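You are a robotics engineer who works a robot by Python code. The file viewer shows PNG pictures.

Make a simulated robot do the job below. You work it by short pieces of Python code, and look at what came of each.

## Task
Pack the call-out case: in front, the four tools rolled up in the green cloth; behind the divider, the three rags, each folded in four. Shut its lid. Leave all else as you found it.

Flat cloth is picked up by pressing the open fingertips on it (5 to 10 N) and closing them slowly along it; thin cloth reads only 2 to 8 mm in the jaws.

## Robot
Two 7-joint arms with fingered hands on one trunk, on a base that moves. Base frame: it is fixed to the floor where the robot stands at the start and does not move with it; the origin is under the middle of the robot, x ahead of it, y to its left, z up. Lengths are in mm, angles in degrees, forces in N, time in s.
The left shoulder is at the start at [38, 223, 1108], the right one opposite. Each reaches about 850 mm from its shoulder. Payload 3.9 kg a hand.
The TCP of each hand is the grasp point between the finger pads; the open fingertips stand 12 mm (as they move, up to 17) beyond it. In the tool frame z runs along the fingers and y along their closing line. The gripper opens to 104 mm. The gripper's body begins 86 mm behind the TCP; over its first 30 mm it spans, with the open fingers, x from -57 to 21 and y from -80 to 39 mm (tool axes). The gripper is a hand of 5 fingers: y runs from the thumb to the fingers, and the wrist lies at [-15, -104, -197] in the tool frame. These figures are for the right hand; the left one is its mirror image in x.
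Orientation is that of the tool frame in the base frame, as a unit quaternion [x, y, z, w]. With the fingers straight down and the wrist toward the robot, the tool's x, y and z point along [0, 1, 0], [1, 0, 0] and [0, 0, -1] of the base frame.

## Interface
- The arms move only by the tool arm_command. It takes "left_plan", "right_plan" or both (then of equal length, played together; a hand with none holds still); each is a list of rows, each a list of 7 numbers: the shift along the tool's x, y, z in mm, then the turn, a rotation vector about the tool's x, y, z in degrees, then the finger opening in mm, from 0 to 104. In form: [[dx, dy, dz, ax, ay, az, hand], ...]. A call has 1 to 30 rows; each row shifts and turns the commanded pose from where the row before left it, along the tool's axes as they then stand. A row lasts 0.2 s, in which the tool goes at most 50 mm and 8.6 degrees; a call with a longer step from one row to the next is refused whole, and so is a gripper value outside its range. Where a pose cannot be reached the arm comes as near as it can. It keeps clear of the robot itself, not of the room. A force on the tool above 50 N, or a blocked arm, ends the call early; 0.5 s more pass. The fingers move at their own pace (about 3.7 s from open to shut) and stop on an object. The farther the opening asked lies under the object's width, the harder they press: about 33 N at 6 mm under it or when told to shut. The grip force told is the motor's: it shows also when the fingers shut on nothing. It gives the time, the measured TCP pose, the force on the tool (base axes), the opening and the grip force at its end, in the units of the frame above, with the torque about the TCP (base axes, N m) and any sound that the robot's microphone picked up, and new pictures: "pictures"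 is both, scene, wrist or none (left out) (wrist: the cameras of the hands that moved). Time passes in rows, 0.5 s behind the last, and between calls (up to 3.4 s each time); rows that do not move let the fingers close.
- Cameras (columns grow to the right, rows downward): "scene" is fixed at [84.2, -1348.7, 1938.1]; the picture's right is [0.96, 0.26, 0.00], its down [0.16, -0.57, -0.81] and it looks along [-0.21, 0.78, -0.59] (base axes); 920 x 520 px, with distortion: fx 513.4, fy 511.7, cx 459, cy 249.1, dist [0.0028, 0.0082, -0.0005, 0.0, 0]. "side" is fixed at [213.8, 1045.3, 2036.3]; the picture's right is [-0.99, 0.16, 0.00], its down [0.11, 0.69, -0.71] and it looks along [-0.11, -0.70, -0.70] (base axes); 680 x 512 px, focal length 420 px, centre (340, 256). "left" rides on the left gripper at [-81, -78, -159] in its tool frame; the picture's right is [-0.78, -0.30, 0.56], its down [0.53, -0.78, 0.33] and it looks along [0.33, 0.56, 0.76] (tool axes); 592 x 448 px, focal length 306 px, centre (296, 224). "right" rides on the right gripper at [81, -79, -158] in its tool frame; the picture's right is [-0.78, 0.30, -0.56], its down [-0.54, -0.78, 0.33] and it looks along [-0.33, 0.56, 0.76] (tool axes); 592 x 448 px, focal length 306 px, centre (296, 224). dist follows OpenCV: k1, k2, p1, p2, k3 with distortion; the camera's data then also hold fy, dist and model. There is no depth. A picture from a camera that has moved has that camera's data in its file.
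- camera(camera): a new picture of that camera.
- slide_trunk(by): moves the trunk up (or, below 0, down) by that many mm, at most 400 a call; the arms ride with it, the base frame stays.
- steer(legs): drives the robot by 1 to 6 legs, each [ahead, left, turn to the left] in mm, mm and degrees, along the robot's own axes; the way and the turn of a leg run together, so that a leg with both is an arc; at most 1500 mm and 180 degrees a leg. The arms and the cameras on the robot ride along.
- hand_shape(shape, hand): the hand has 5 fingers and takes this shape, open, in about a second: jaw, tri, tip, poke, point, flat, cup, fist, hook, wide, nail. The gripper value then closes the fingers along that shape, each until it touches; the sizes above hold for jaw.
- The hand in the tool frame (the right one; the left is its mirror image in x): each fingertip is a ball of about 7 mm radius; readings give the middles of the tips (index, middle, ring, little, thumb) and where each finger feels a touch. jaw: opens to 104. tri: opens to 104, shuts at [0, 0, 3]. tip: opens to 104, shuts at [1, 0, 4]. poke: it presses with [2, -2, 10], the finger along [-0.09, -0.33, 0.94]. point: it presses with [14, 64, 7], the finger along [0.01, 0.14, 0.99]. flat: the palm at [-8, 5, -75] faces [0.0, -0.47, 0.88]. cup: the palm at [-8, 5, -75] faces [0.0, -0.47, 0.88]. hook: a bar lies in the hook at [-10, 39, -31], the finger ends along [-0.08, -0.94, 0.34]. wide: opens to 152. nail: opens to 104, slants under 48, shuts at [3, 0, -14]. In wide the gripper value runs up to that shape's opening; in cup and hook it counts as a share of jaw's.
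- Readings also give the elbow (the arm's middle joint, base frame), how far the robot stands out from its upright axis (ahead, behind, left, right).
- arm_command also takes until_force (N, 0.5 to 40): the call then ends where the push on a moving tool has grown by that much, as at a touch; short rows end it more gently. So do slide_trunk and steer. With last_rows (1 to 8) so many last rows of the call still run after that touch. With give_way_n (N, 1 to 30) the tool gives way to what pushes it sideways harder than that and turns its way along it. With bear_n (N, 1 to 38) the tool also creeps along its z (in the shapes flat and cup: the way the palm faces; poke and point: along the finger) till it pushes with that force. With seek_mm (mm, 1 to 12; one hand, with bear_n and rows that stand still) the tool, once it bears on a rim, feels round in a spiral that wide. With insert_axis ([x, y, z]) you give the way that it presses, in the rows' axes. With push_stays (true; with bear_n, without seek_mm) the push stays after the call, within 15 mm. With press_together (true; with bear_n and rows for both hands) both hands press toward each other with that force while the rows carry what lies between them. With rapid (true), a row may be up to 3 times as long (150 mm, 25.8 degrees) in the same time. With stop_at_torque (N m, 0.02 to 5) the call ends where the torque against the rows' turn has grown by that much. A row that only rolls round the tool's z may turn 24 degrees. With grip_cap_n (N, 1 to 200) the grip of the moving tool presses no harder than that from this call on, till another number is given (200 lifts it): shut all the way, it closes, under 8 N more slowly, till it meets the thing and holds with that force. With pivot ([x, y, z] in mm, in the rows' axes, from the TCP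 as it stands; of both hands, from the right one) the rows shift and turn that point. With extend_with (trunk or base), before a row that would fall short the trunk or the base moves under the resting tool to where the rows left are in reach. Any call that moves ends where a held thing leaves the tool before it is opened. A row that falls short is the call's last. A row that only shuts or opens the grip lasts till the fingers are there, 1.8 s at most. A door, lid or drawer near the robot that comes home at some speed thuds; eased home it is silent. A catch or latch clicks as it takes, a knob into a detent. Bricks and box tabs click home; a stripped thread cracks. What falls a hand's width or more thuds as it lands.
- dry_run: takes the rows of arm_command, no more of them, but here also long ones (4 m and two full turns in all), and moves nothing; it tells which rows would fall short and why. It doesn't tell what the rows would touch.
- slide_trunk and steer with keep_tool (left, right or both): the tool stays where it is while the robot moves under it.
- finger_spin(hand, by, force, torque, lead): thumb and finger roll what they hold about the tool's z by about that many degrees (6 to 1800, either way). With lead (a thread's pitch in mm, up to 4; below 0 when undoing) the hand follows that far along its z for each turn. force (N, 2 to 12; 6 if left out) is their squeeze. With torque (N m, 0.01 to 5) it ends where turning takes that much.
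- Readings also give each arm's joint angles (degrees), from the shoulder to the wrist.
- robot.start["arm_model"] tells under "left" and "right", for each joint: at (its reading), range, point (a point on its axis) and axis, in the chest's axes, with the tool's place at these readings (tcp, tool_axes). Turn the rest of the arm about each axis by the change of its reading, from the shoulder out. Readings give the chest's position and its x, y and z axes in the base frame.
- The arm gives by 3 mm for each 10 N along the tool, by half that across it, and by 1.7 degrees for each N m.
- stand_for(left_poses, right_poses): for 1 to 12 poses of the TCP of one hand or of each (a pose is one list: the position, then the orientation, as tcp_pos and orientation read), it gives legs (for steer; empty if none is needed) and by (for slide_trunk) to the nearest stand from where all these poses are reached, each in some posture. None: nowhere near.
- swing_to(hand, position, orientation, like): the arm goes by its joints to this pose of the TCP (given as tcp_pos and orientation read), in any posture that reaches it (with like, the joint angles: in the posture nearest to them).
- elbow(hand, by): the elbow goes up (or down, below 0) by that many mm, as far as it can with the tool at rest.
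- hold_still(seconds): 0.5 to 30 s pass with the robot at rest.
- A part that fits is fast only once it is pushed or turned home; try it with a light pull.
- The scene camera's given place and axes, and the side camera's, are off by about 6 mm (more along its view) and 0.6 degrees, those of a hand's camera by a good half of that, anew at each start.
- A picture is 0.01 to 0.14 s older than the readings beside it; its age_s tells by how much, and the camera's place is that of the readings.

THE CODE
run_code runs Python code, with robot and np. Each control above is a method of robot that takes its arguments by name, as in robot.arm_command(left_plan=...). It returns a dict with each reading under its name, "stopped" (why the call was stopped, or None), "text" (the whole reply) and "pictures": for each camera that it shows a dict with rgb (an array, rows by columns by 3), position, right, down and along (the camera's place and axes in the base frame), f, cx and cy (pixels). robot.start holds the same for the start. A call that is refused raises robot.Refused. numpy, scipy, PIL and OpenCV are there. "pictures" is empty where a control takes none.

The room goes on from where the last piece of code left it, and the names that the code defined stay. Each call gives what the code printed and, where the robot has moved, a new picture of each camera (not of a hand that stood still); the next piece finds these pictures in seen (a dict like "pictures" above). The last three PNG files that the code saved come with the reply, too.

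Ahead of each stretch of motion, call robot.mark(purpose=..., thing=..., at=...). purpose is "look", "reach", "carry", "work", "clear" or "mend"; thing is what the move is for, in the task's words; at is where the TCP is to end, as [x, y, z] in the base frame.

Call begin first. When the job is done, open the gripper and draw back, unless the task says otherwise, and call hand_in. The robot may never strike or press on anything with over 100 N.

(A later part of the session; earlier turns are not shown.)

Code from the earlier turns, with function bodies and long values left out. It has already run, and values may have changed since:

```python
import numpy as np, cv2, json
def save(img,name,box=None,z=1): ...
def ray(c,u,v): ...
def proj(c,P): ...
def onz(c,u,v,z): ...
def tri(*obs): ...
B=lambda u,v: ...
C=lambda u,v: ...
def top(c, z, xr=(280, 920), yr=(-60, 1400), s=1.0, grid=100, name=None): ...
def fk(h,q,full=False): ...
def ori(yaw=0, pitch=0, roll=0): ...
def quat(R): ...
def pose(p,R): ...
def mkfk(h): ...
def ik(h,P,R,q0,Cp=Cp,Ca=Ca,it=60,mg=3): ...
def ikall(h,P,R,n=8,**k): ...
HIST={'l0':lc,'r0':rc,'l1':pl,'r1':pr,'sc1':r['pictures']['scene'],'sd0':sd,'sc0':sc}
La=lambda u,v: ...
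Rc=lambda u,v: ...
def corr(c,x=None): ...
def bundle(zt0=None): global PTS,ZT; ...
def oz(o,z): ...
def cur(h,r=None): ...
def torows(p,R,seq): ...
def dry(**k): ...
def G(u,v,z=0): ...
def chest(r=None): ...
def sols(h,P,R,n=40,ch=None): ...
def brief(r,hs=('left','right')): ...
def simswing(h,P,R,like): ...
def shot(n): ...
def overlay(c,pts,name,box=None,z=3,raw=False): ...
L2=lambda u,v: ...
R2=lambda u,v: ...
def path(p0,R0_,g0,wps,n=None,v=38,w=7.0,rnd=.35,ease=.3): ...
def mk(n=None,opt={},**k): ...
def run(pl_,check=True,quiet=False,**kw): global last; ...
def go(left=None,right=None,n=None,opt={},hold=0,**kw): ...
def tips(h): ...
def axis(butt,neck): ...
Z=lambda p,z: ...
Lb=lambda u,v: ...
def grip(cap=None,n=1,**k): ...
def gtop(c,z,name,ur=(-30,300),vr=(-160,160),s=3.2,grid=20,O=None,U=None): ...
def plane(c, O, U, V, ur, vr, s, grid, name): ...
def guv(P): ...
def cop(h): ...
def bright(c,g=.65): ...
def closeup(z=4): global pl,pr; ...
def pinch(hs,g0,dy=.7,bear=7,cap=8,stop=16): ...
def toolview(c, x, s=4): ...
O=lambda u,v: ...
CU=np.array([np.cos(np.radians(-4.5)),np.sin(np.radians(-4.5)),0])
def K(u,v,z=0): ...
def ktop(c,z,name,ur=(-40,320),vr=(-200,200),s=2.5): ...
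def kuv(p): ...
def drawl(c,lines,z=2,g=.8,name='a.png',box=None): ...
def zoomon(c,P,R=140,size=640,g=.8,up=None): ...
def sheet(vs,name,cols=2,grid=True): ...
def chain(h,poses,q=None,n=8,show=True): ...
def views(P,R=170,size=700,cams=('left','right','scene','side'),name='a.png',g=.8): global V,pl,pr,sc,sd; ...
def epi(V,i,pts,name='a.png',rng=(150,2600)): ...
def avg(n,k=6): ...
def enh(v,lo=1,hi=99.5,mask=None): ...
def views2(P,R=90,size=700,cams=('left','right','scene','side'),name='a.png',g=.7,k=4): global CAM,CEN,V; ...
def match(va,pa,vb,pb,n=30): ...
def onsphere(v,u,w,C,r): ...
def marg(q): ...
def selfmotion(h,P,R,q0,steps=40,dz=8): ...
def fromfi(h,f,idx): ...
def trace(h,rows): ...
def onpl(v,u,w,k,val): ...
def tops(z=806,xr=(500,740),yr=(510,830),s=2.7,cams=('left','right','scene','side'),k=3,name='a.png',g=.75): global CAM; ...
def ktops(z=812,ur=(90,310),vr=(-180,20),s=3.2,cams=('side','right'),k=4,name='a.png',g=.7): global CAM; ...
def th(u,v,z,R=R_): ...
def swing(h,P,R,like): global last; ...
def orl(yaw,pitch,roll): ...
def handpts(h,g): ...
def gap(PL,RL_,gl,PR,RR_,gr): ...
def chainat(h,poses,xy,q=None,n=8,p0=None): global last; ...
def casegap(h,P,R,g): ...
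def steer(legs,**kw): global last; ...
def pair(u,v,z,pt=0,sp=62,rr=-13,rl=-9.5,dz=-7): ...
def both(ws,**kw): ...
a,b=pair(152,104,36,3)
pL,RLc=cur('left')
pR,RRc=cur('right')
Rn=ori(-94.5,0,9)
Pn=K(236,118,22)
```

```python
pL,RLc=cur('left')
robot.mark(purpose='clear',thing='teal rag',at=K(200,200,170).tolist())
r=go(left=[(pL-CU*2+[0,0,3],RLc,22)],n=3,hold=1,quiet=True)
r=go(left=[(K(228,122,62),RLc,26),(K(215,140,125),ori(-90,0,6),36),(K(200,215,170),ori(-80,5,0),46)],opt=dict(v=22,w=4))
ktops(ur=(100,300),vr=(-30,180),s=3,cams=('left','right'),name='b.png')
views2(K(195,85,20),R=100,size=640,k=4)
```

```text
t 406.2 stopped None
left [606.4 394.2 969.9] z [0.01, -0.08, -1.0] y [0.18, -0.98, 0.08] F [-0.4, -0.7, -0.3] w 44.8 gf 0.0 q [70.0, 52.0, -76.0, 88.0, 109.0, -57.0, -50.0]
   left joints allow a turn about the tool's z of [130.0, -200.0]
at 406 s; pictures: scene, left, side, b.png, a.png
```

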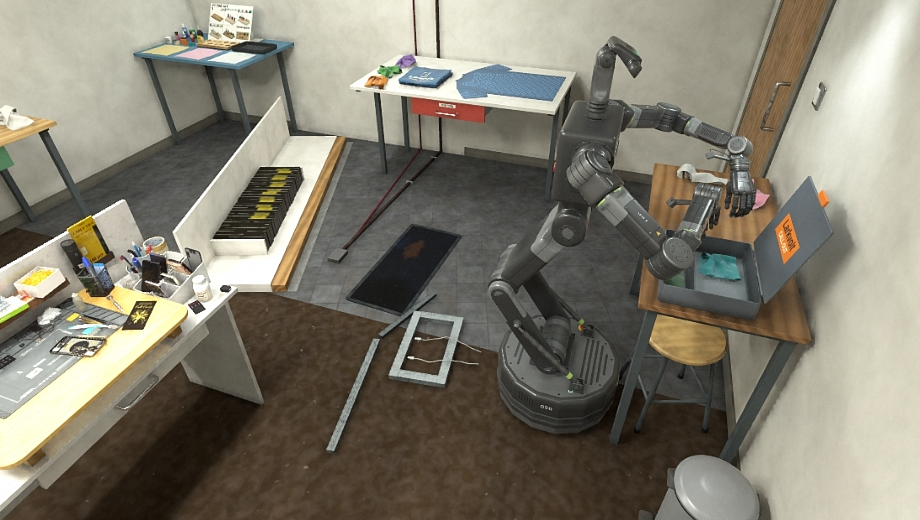

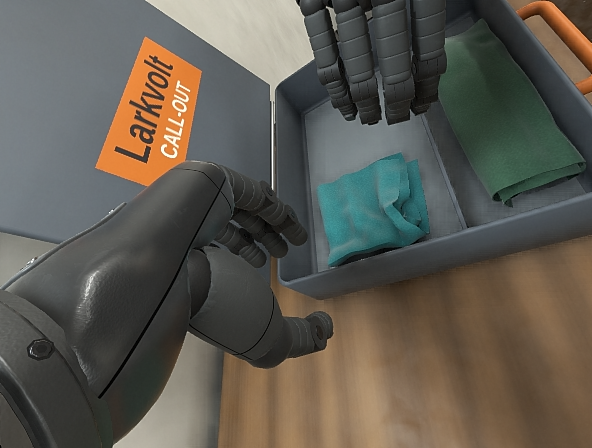

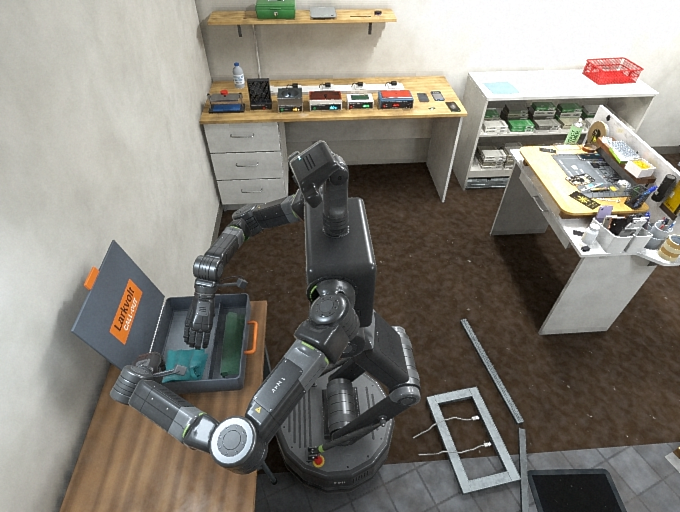

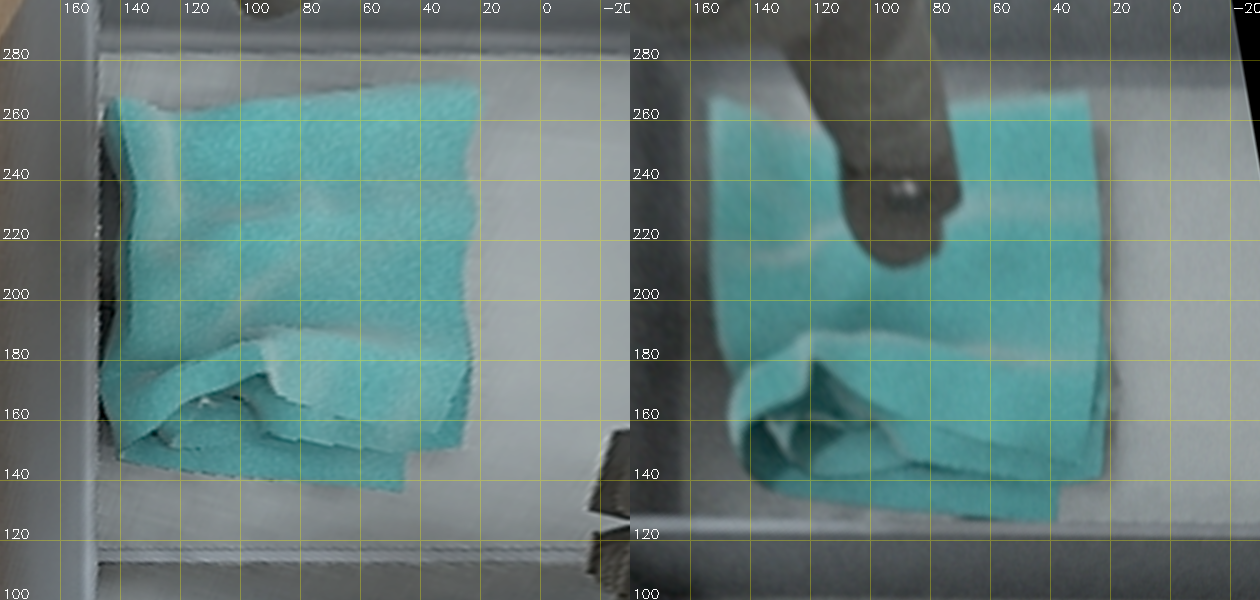

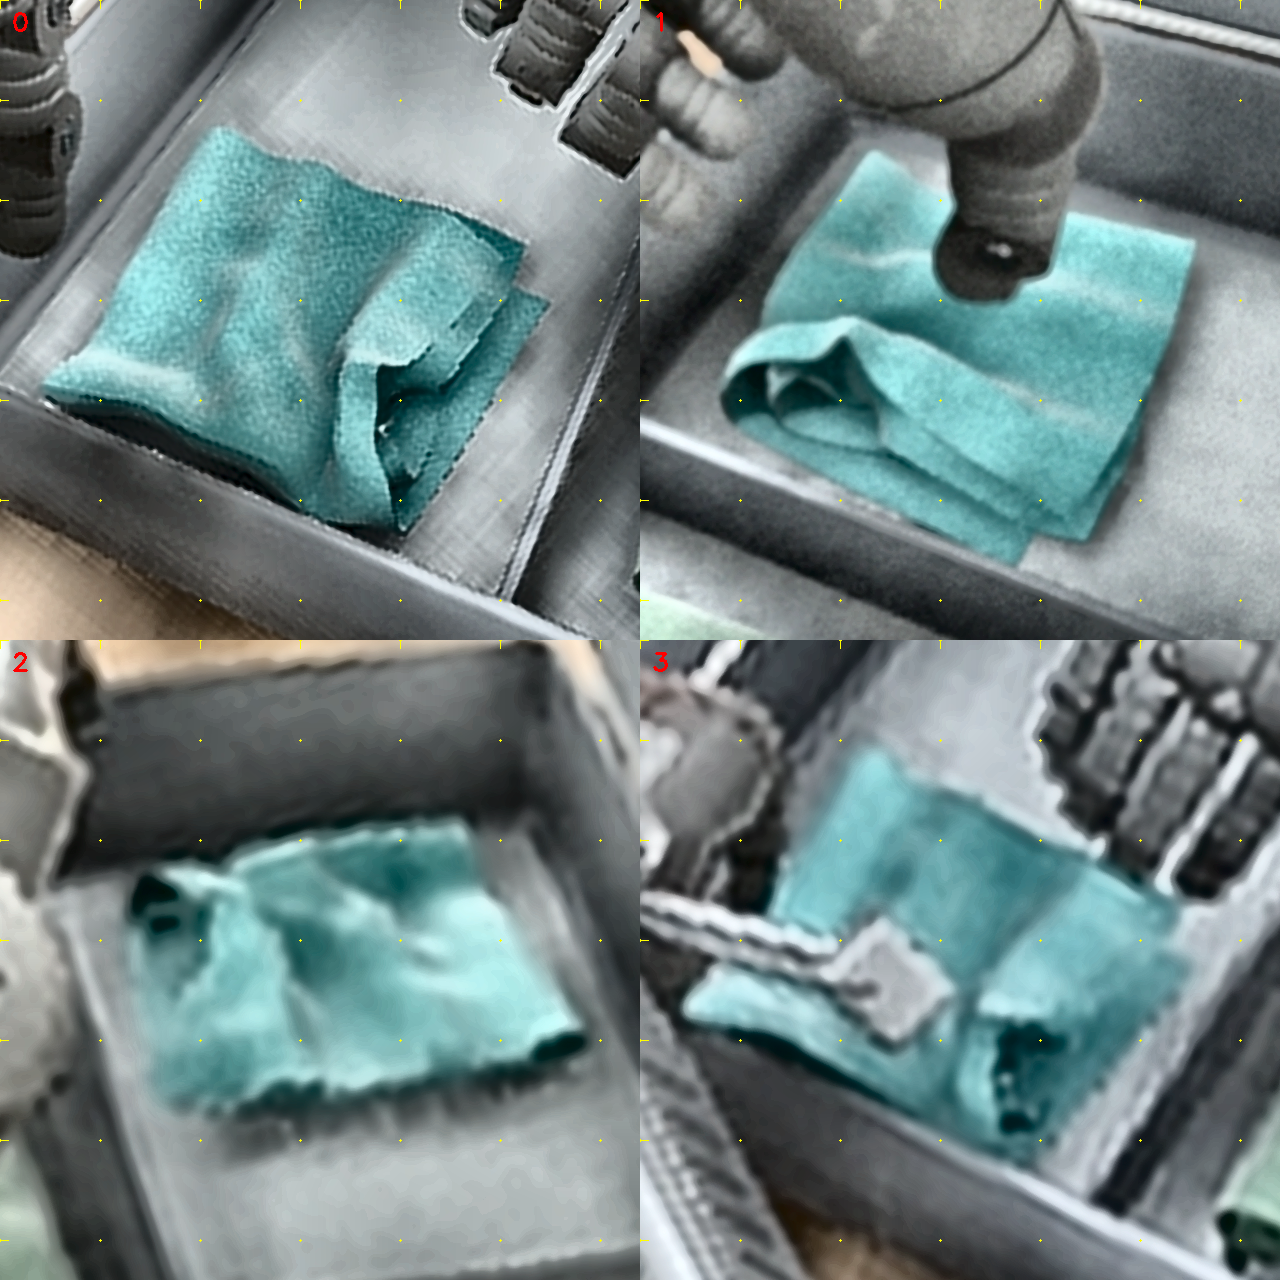

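```python
R_=ori(85.5,0,-4)
print(casegap('right',K(162,116,20),R_,14),gap(*cur('left'),46,K(186,104,56),R_,14))
robot.mark(purpose='work',thing='pucker of the teal rag',at=K(162,116,20).tolist())
r=go(right=[(K(186,100,75),R_,18,5),(K(185,103,52),R_,14,2),(K(170,112,30),R_,14,3),(K(162,116,22),R_,14,2)],quiet=True)
r=run({'right':[[0,0,0,0,0,0,14]]*4},check=False,bear_n=5)
print(kuv(cur('right')[0]))
robot.mark(purpose='clear',thing='teal rag',at=K(110,70,170).tolist())
r=go(right=[(K(160,114,60),R_,18),(K(110,70,170),ori(70,5,-6),44)],opt=dict(v=30,w=5))
ktops(ur=(100,300),vr=(-30,180),s=3,cams=('left','right'),name='b.png')
views2(K(195,85,20),R=100,size=640,k=4)
```

```text
{'back': np.float64(74.0), 'div': np.float64(28.0), 'left': np.float64(17.0), 'right': np.float64(176.0), 'lid': np.float64(80.0), 'floor': np.float64(4.0)} (np.float64(39.7), [-6.0, 30.0, 4.0], [-28.0, 27.0, -88.0])
t 410.3 stopped None
right [561.8 297.7 820.7] z [0.07, -0.01, -1.0] y [0.08, 1.0, -0.01] F [-0.6, 0.1, 6.1] w 15.2 gf 0.1 q [52.0, 9.0, -71.0, 70.0, 71.0, -55.0, -42.0]
   right joints allow a turn about the tool's z of [110.0, -60.0]
   left_mean force [-0.26, -0.72, -0.05]
   right_mean force [-0.15, 0.36, 4.05]
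[163.2 115.9  20.7]
t 412.1 stopped None
right [505.  255.6 967.1] z [0.13, 0.05, -0.99] y [0.34, 0.93, 0.09] F [-0.1, 0.1, -0.2] w 42.4 gf 0.0 q [54.0, 26.0, -64.0, 111.0, 56.0, -65.0, -2.0]
   right joints allow a turn about the tool's z of [90.0, -180.0]
at 412 s; pictures: scene, right, side, b.png, a.png
```

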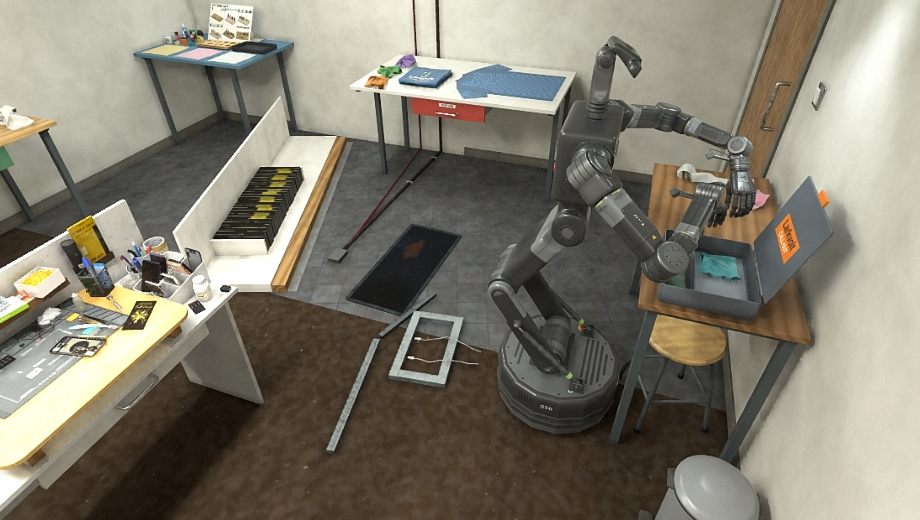

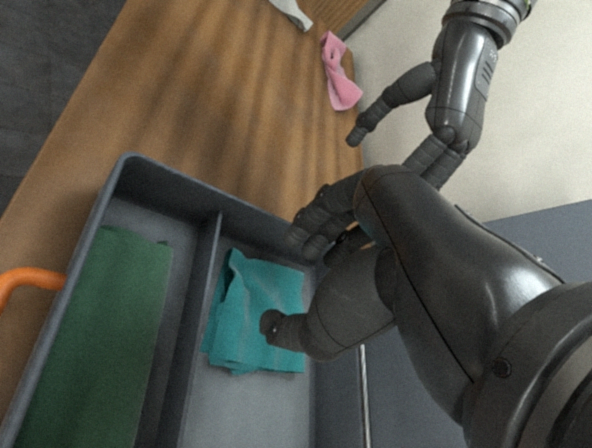

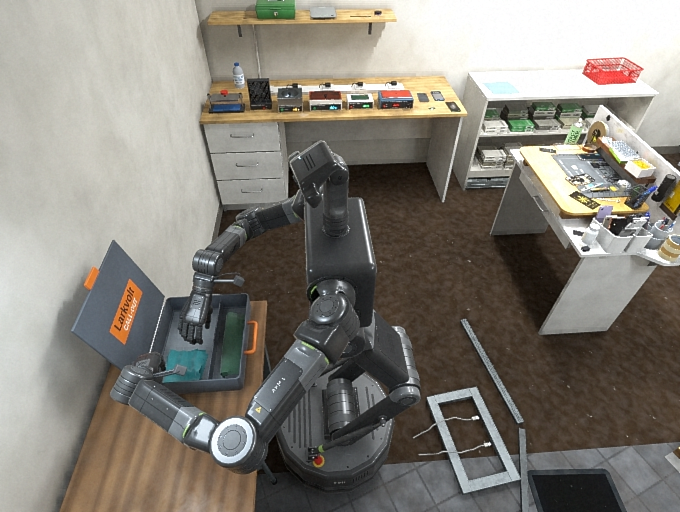

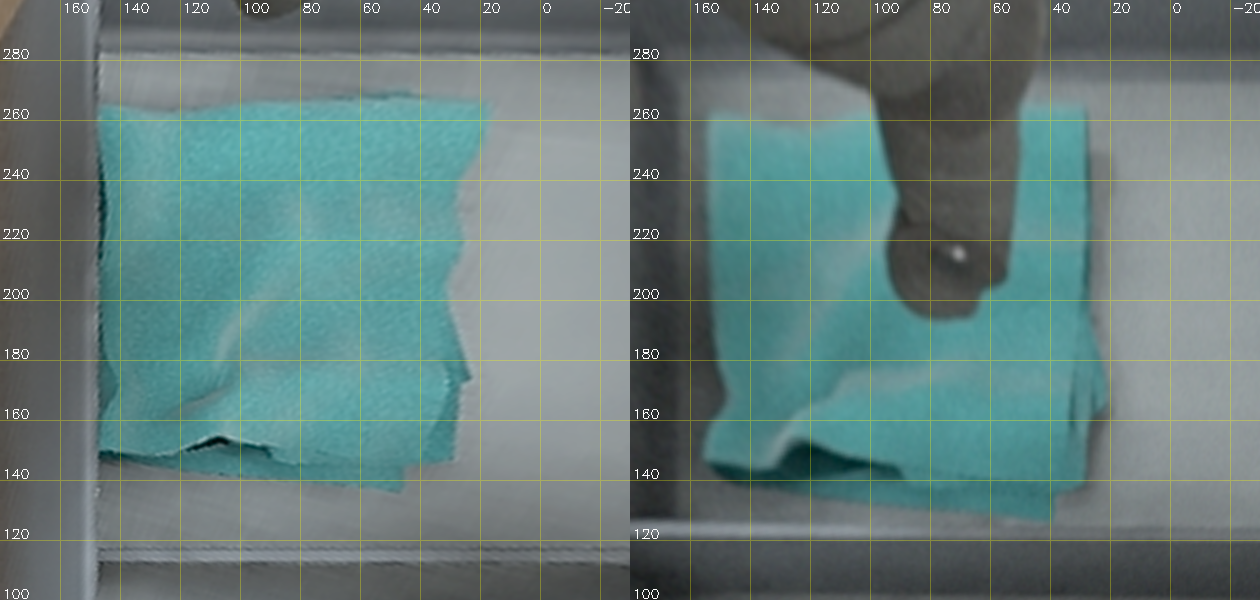

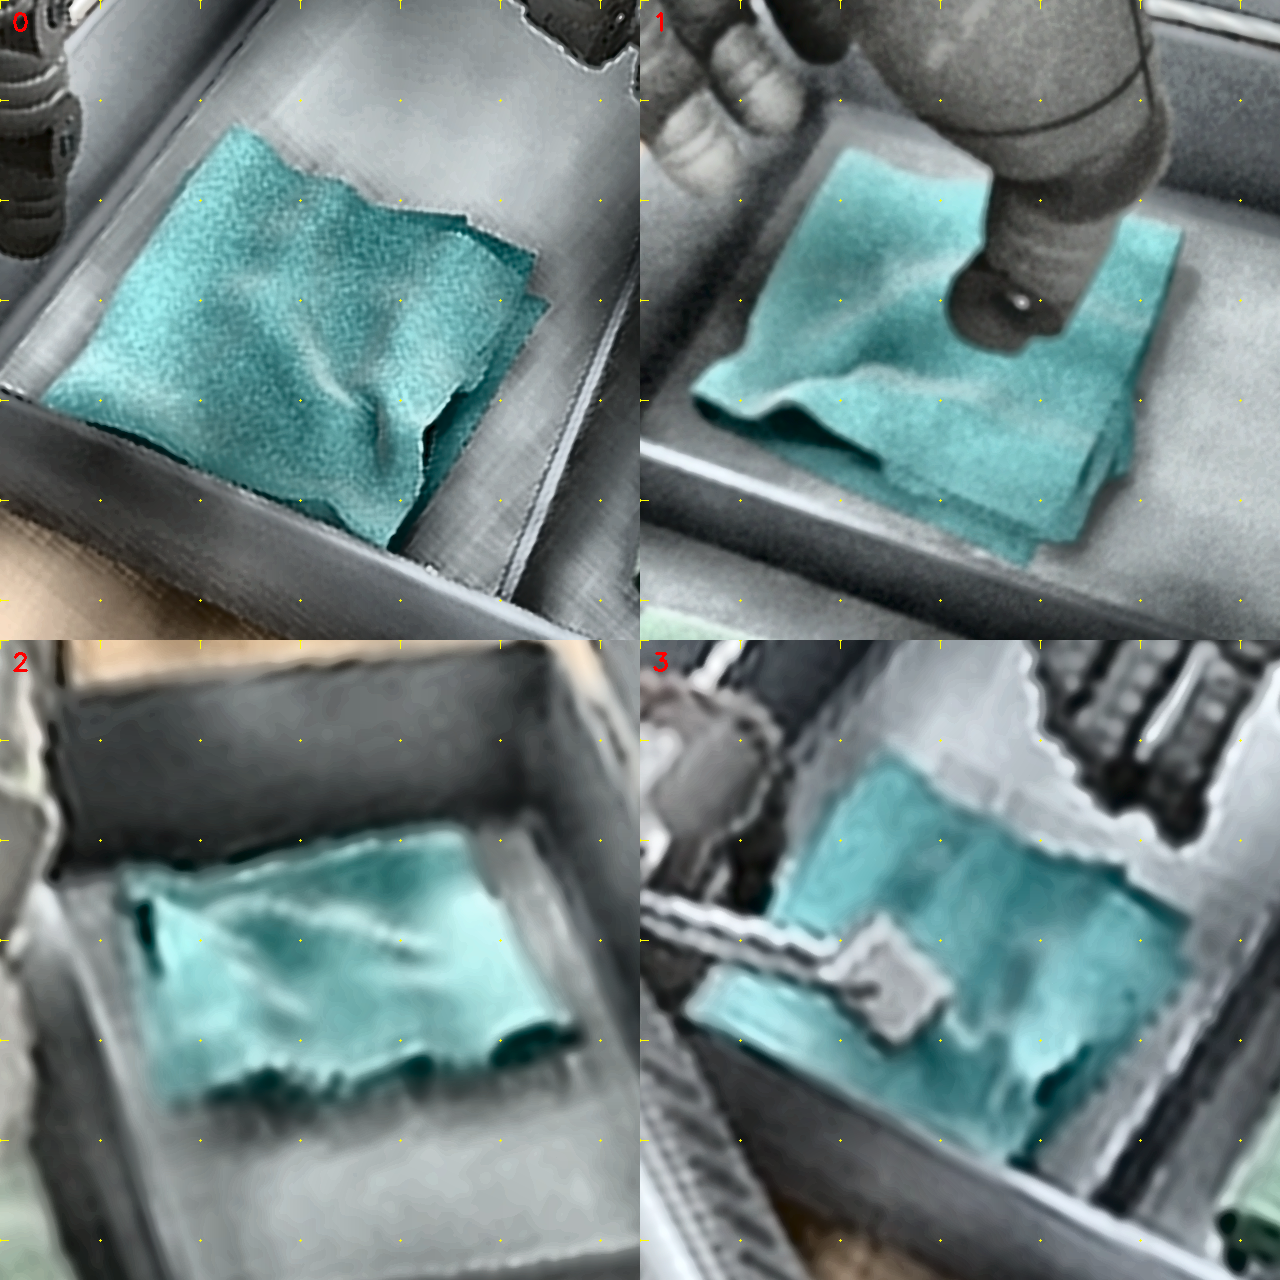

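```python
print(list(HIST))
def allviews():
    out=[]
    for k,v in HIST.items():
        if 'rgb' in v:out.append((k,v))
        else:
            for kk,vv in v.items():out.append((k+'.'+kk,vv))
    return out
def best(P,R,n=6):
    res=[]
    for k,c in allviews():
        try:
            cc=corr(c) if 'name' in c else c
            uv=proj(cc,np.array([P],float))[0];D=np.linalg.norm(np.array(P)-cc['position']);h,w=c['rgb'].shape[:2]
            if (np.array(P)-cc['position'])@cc['along']>30 and 0<uv[0]<w and 0<uv[1]<h:res.append((cc['f']/D,k,c,np.round(uv),np.round(cc['position'])))
        except Exception as e:print(k,e)
    res.sort(key=lambda x:-x[0]);return res
B=best((815,840,815),140)
for b in B[:16]:print(round(b[0],2),b[1],b[3],b[4])
```

```text
['l0', 'r0', 'l1', 'r1', 'sc1', 'sd0', 'sc0', 'l2', 'r2', 'l3', 'r3', 'r4', 'l4', 'l5', 'lc', 'rc', 'l6', 'r6', 'l7', 'r7', 'l8', 'l9', 'l10', 'r10', 'teal_in', 'teal_in2', 'teal_in3', 'teal_in4', 'O1']
1.06 l9 [323.  81.] [ 710.  843. 1083.]
0.78 l10 [518.  57.] [ 604.  913. 1135.]
0.74 l7 [154. 225.] [ 566.  912. 1139.]
0.71 l2 [247. 214.] [ 510.  725. 1098.]
0.67 r10 [414. 231.] [ 516.  587. 1044.]
0.61 l8 [285.  57.] [ 542.  850. 1238.]
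0.56 l6 [208. 219.] [ 453.  578. 1127.]
0.55 l5 [115. 283.] [ 364.  605. 1049.]
0.51 l1 [360. 176.] [ 455.  817. 1302.]
0.5 O1.right [367. 250.] [ 413.  539. 1170.]
0.49 l4 [ 55. 280.] [ 405.  410. 1002.]
0.39 lc [103. 292.] [ 398.  250. 1128.]
0.34 l0 [176. 257.] [ 326.  251. 1303.]
0.2 sc1 [755. 194.] [   85. -1346.  1937.]
0.2 sc0 [755. 194.] [   85. -1346.  1937.]
0.2 teal_in.scene [755. 194.] [   85. -1346.  1937.]
at 412 s; pictures: none, as the robot has not moved
```

```python
D_=dict(allviews())
PV=[enh(zoomon(D_[k],(820,845,812),135,700,.8,up=(1,0,0.3) if k[0]=='l' and k!='l6' else None)) for k in ('l9','l10','l7','l2','r10','l1')]
sheet(PV,'a.png',cols=3)
```

```text
at 412 s; pictures: none, as the robot has not moved
```

```python
sheet(PV[:2],'p1.png',cols=2);sheet(PV[2:],'p2.png',cols=2)
```

```text
at 412 s; pictures: p1.png, p2.png
```

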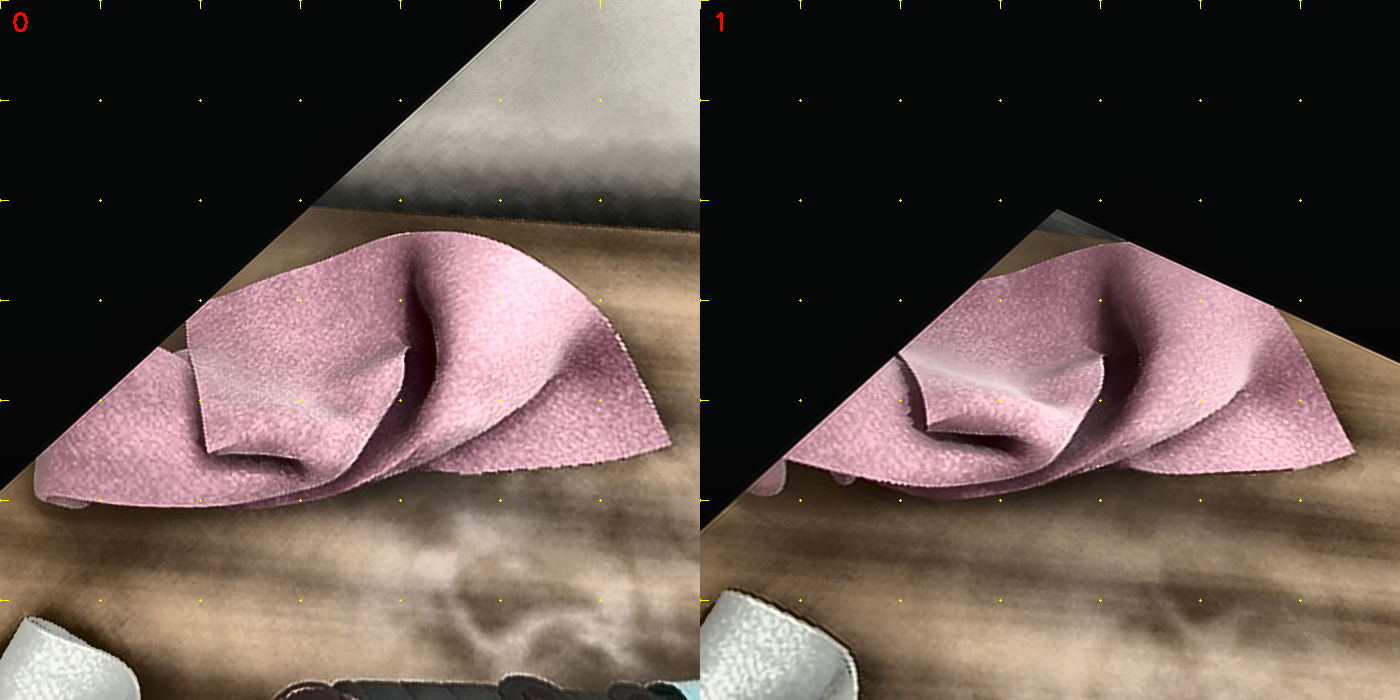

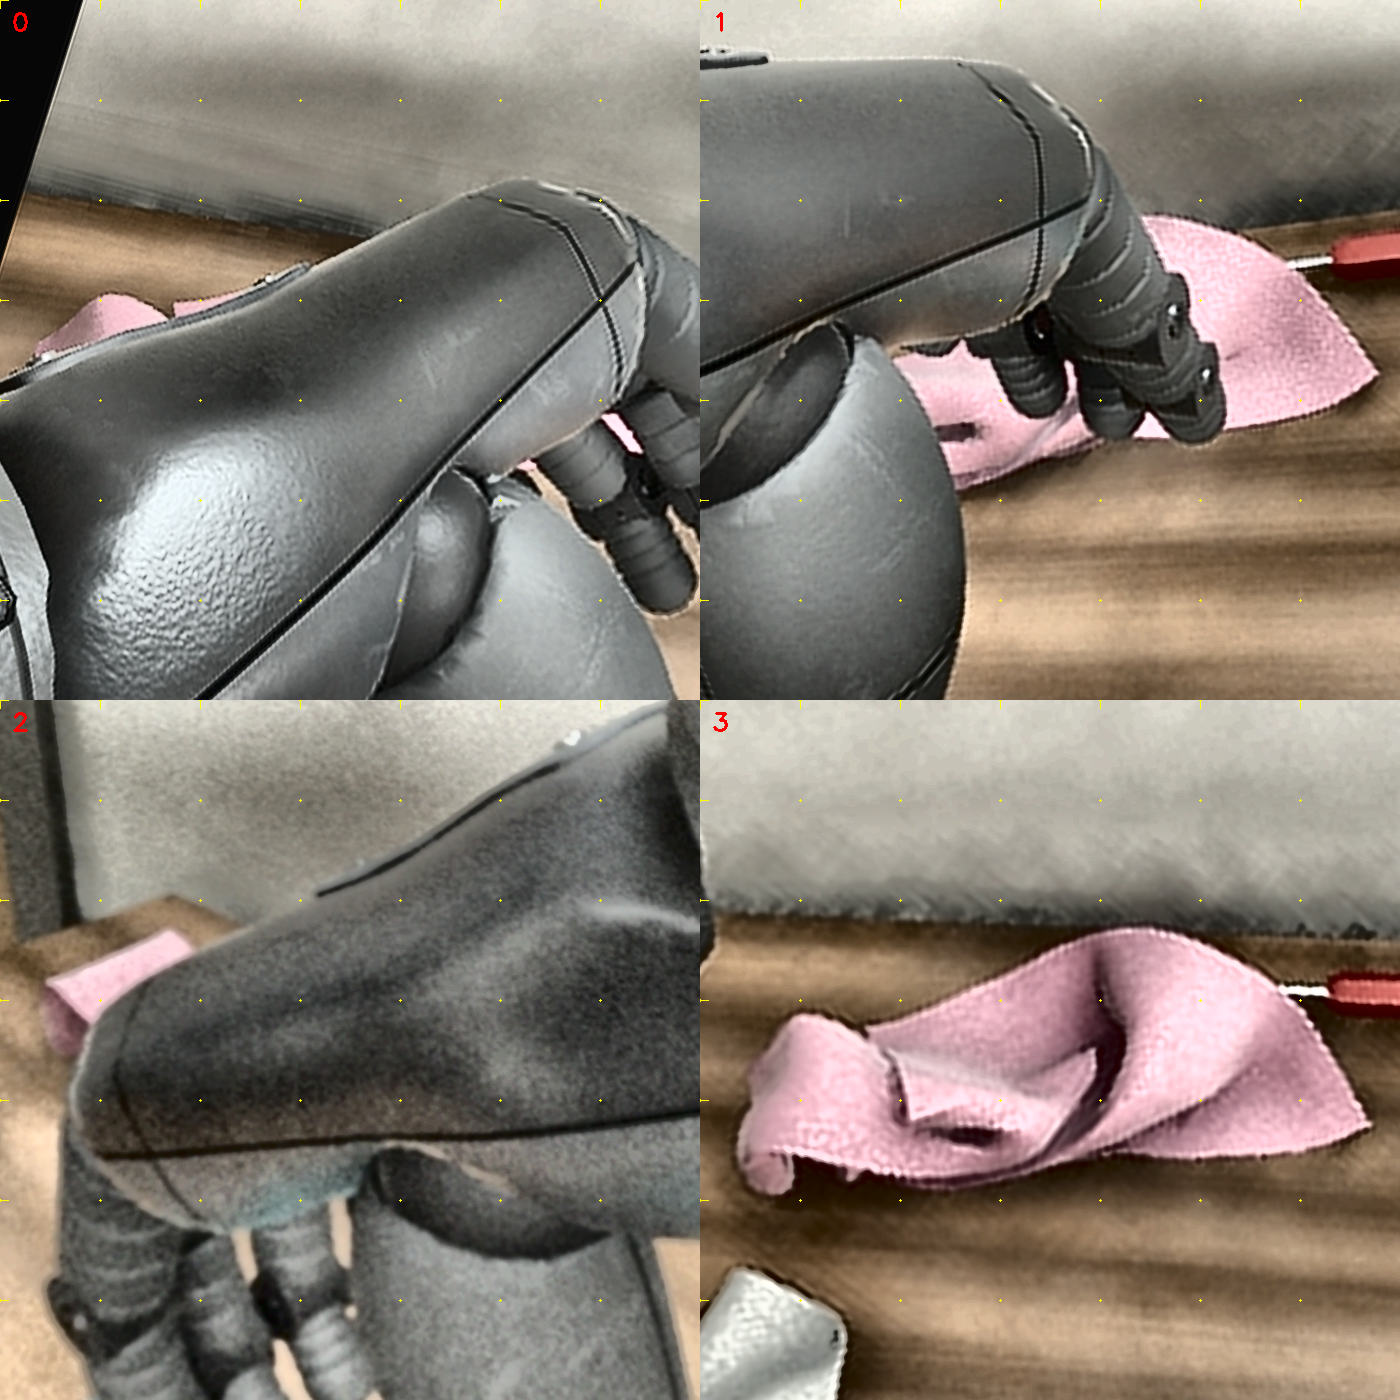

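```python
va,vb,vc=PV[0],PV[1],PV[5]
pts=[(670,443),(645,385),(615,328),(575,285),(520,252),(470,235),(425,231),(380,238),(320,262),(260,283),(212,298)]
pb=[(670,425),(650,380),(625,330),(590,292),(540,258),(490,238),(440,228),(400,232),(350,250),(290,285),(230,312),(167,327)]
E=match(va,pts,vc,pb)
print('len',np.linalg.norm(np.diff(E,axis=0),axis=1).sum())
for nm,a,c in [('c2',(187,322),(182,347)),('c3',(210,455),(210,421)),('c4',(405,346),(396,349)),('pk1',(670,443),(670,425))]:
    print(nm,tri((va,*a),(vc,*c)))
print('c3 l10',tri((va,210,455),(vb,227,431)),'c4',tri((va,405,346),(vb,403,353)))
z1=enh(zoomon(D_['l9'],(815,890,820),70,700,.8,up=(1,0,.3)));z2=enh(zoomon(D_['l1'],(815,890,820),70,700,.8,up=(1,0,.3)));z3=enh(zoomon(D_['l10'],(815,890,820),70,700,.8,up=(1,0,.3)));z4=enh(zoomon(D_['l8'],(815,890,820),70,700,.8,up=(1,0,.3)))
sheet([z1,z2,z3,z4],'p1.png')
```

```text
(670, 443) [743. 791. 963.] [0.0, 0.0] [512. 247.]
(645, 385) [809. 730. 802.] [0.0, 0.0] [651. 383.]
(615, 328) [839. 734. 790.] [0.0, 0.0] [630. 340.]
(575, 285) [908. 717. 694.] [0.0, 0.0] [633. 346.]
(520, 252) [847. 783. 840.] [0.0, 0.0] [511. 246.]
(470, 235) [855. 800. 839.] [0.1, 0.1] [464. 233.]
(425, 231) [856. 817. 840.] [0.1, 0.1] [421. 230.]
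(380, 238) [857. 834. 834.] [0.1, 0.1] [378. 240.]
(320, 262) [852. 856. 824.] [0.2, 0.2] [321. 267.]
(260, 283) [854. 883. 801.] [0.1, 0.1] [259. 299.]
(212, 298) [850. 903. 796.] [0.1, 0.1] [210. 317.]
len 643.1390806187665
c2 (array([845.3, 916.2, 782.1]), [0.1, 0.1])
c3 (array([773.4, 892.8, 833.1]), [0.8, 0.8])
c4 (array([821.3, 825.5, 811.4]), [1.9, 1.9])
pk1 (array([783.9, 726.5, 810.3]), [0.5, 0.5])
c3 l10 (array([774.7, 893. , 826.4]), [0.4, 0.4]) c4 (array([823.1, 823.1, 807.7]), [0.4, 0.4])
at 412 s; pictures: p1.png
```

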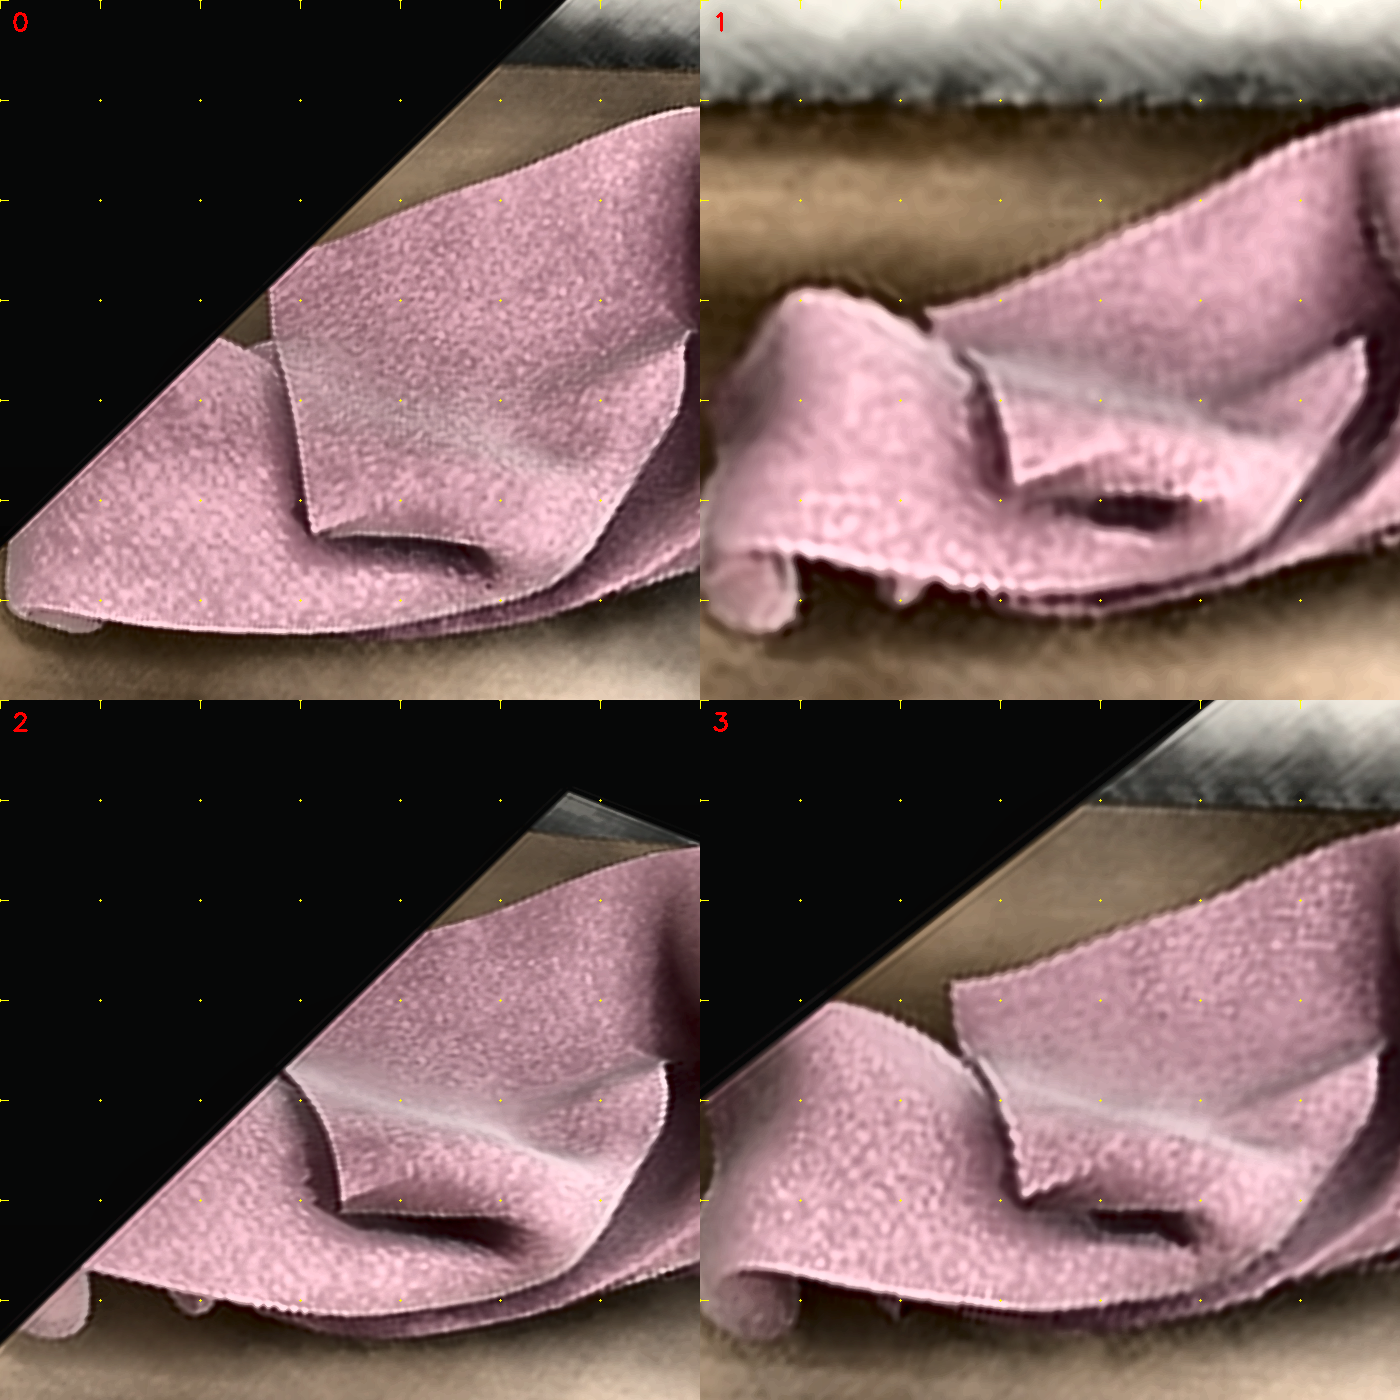

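```python
B=best((615,955,815),140)
for b in B[:10]:print(round(b[0],2),b[1],b[3],b[4])
ks=[b[1] for b in B[:8]]
WV=[enh(zoomon(D_[k],(615,955,815),135,700,1.2,up=(0,1,0.5))) for k in ks]
sheet(WV[:4],'p1.png');sheet(WV[4:],'p2.png')
```

```text
1.0 l9 [ 42. 164.] [ 710.  843. 1083.]
0.95 l10 [278. 103.] [ 604.  913. 1135.]
0.81 l2 [251. 406.] [ 510.  725. 1098.]
0.69 l8 [130. 122.] [ 542.  850. 1238.]
0.69 r10 [318.  90.] [ 516.  587. 1044.]
0.59 l6 [182. 366.] [ 453.  578. 1127.]
0.58 l1 [362. 298.] [ 455.  817. 1302.]
0.53 O1.right [306. 146.] [ 413.  539. 1170.]
0.38 lc [ 68. 417.] [ 398.  250. 1128.]
0.34 l0 [153. 347.] [ 326.  251. 1303.]
at 412 s; pictures: p1.png, p2.png
```

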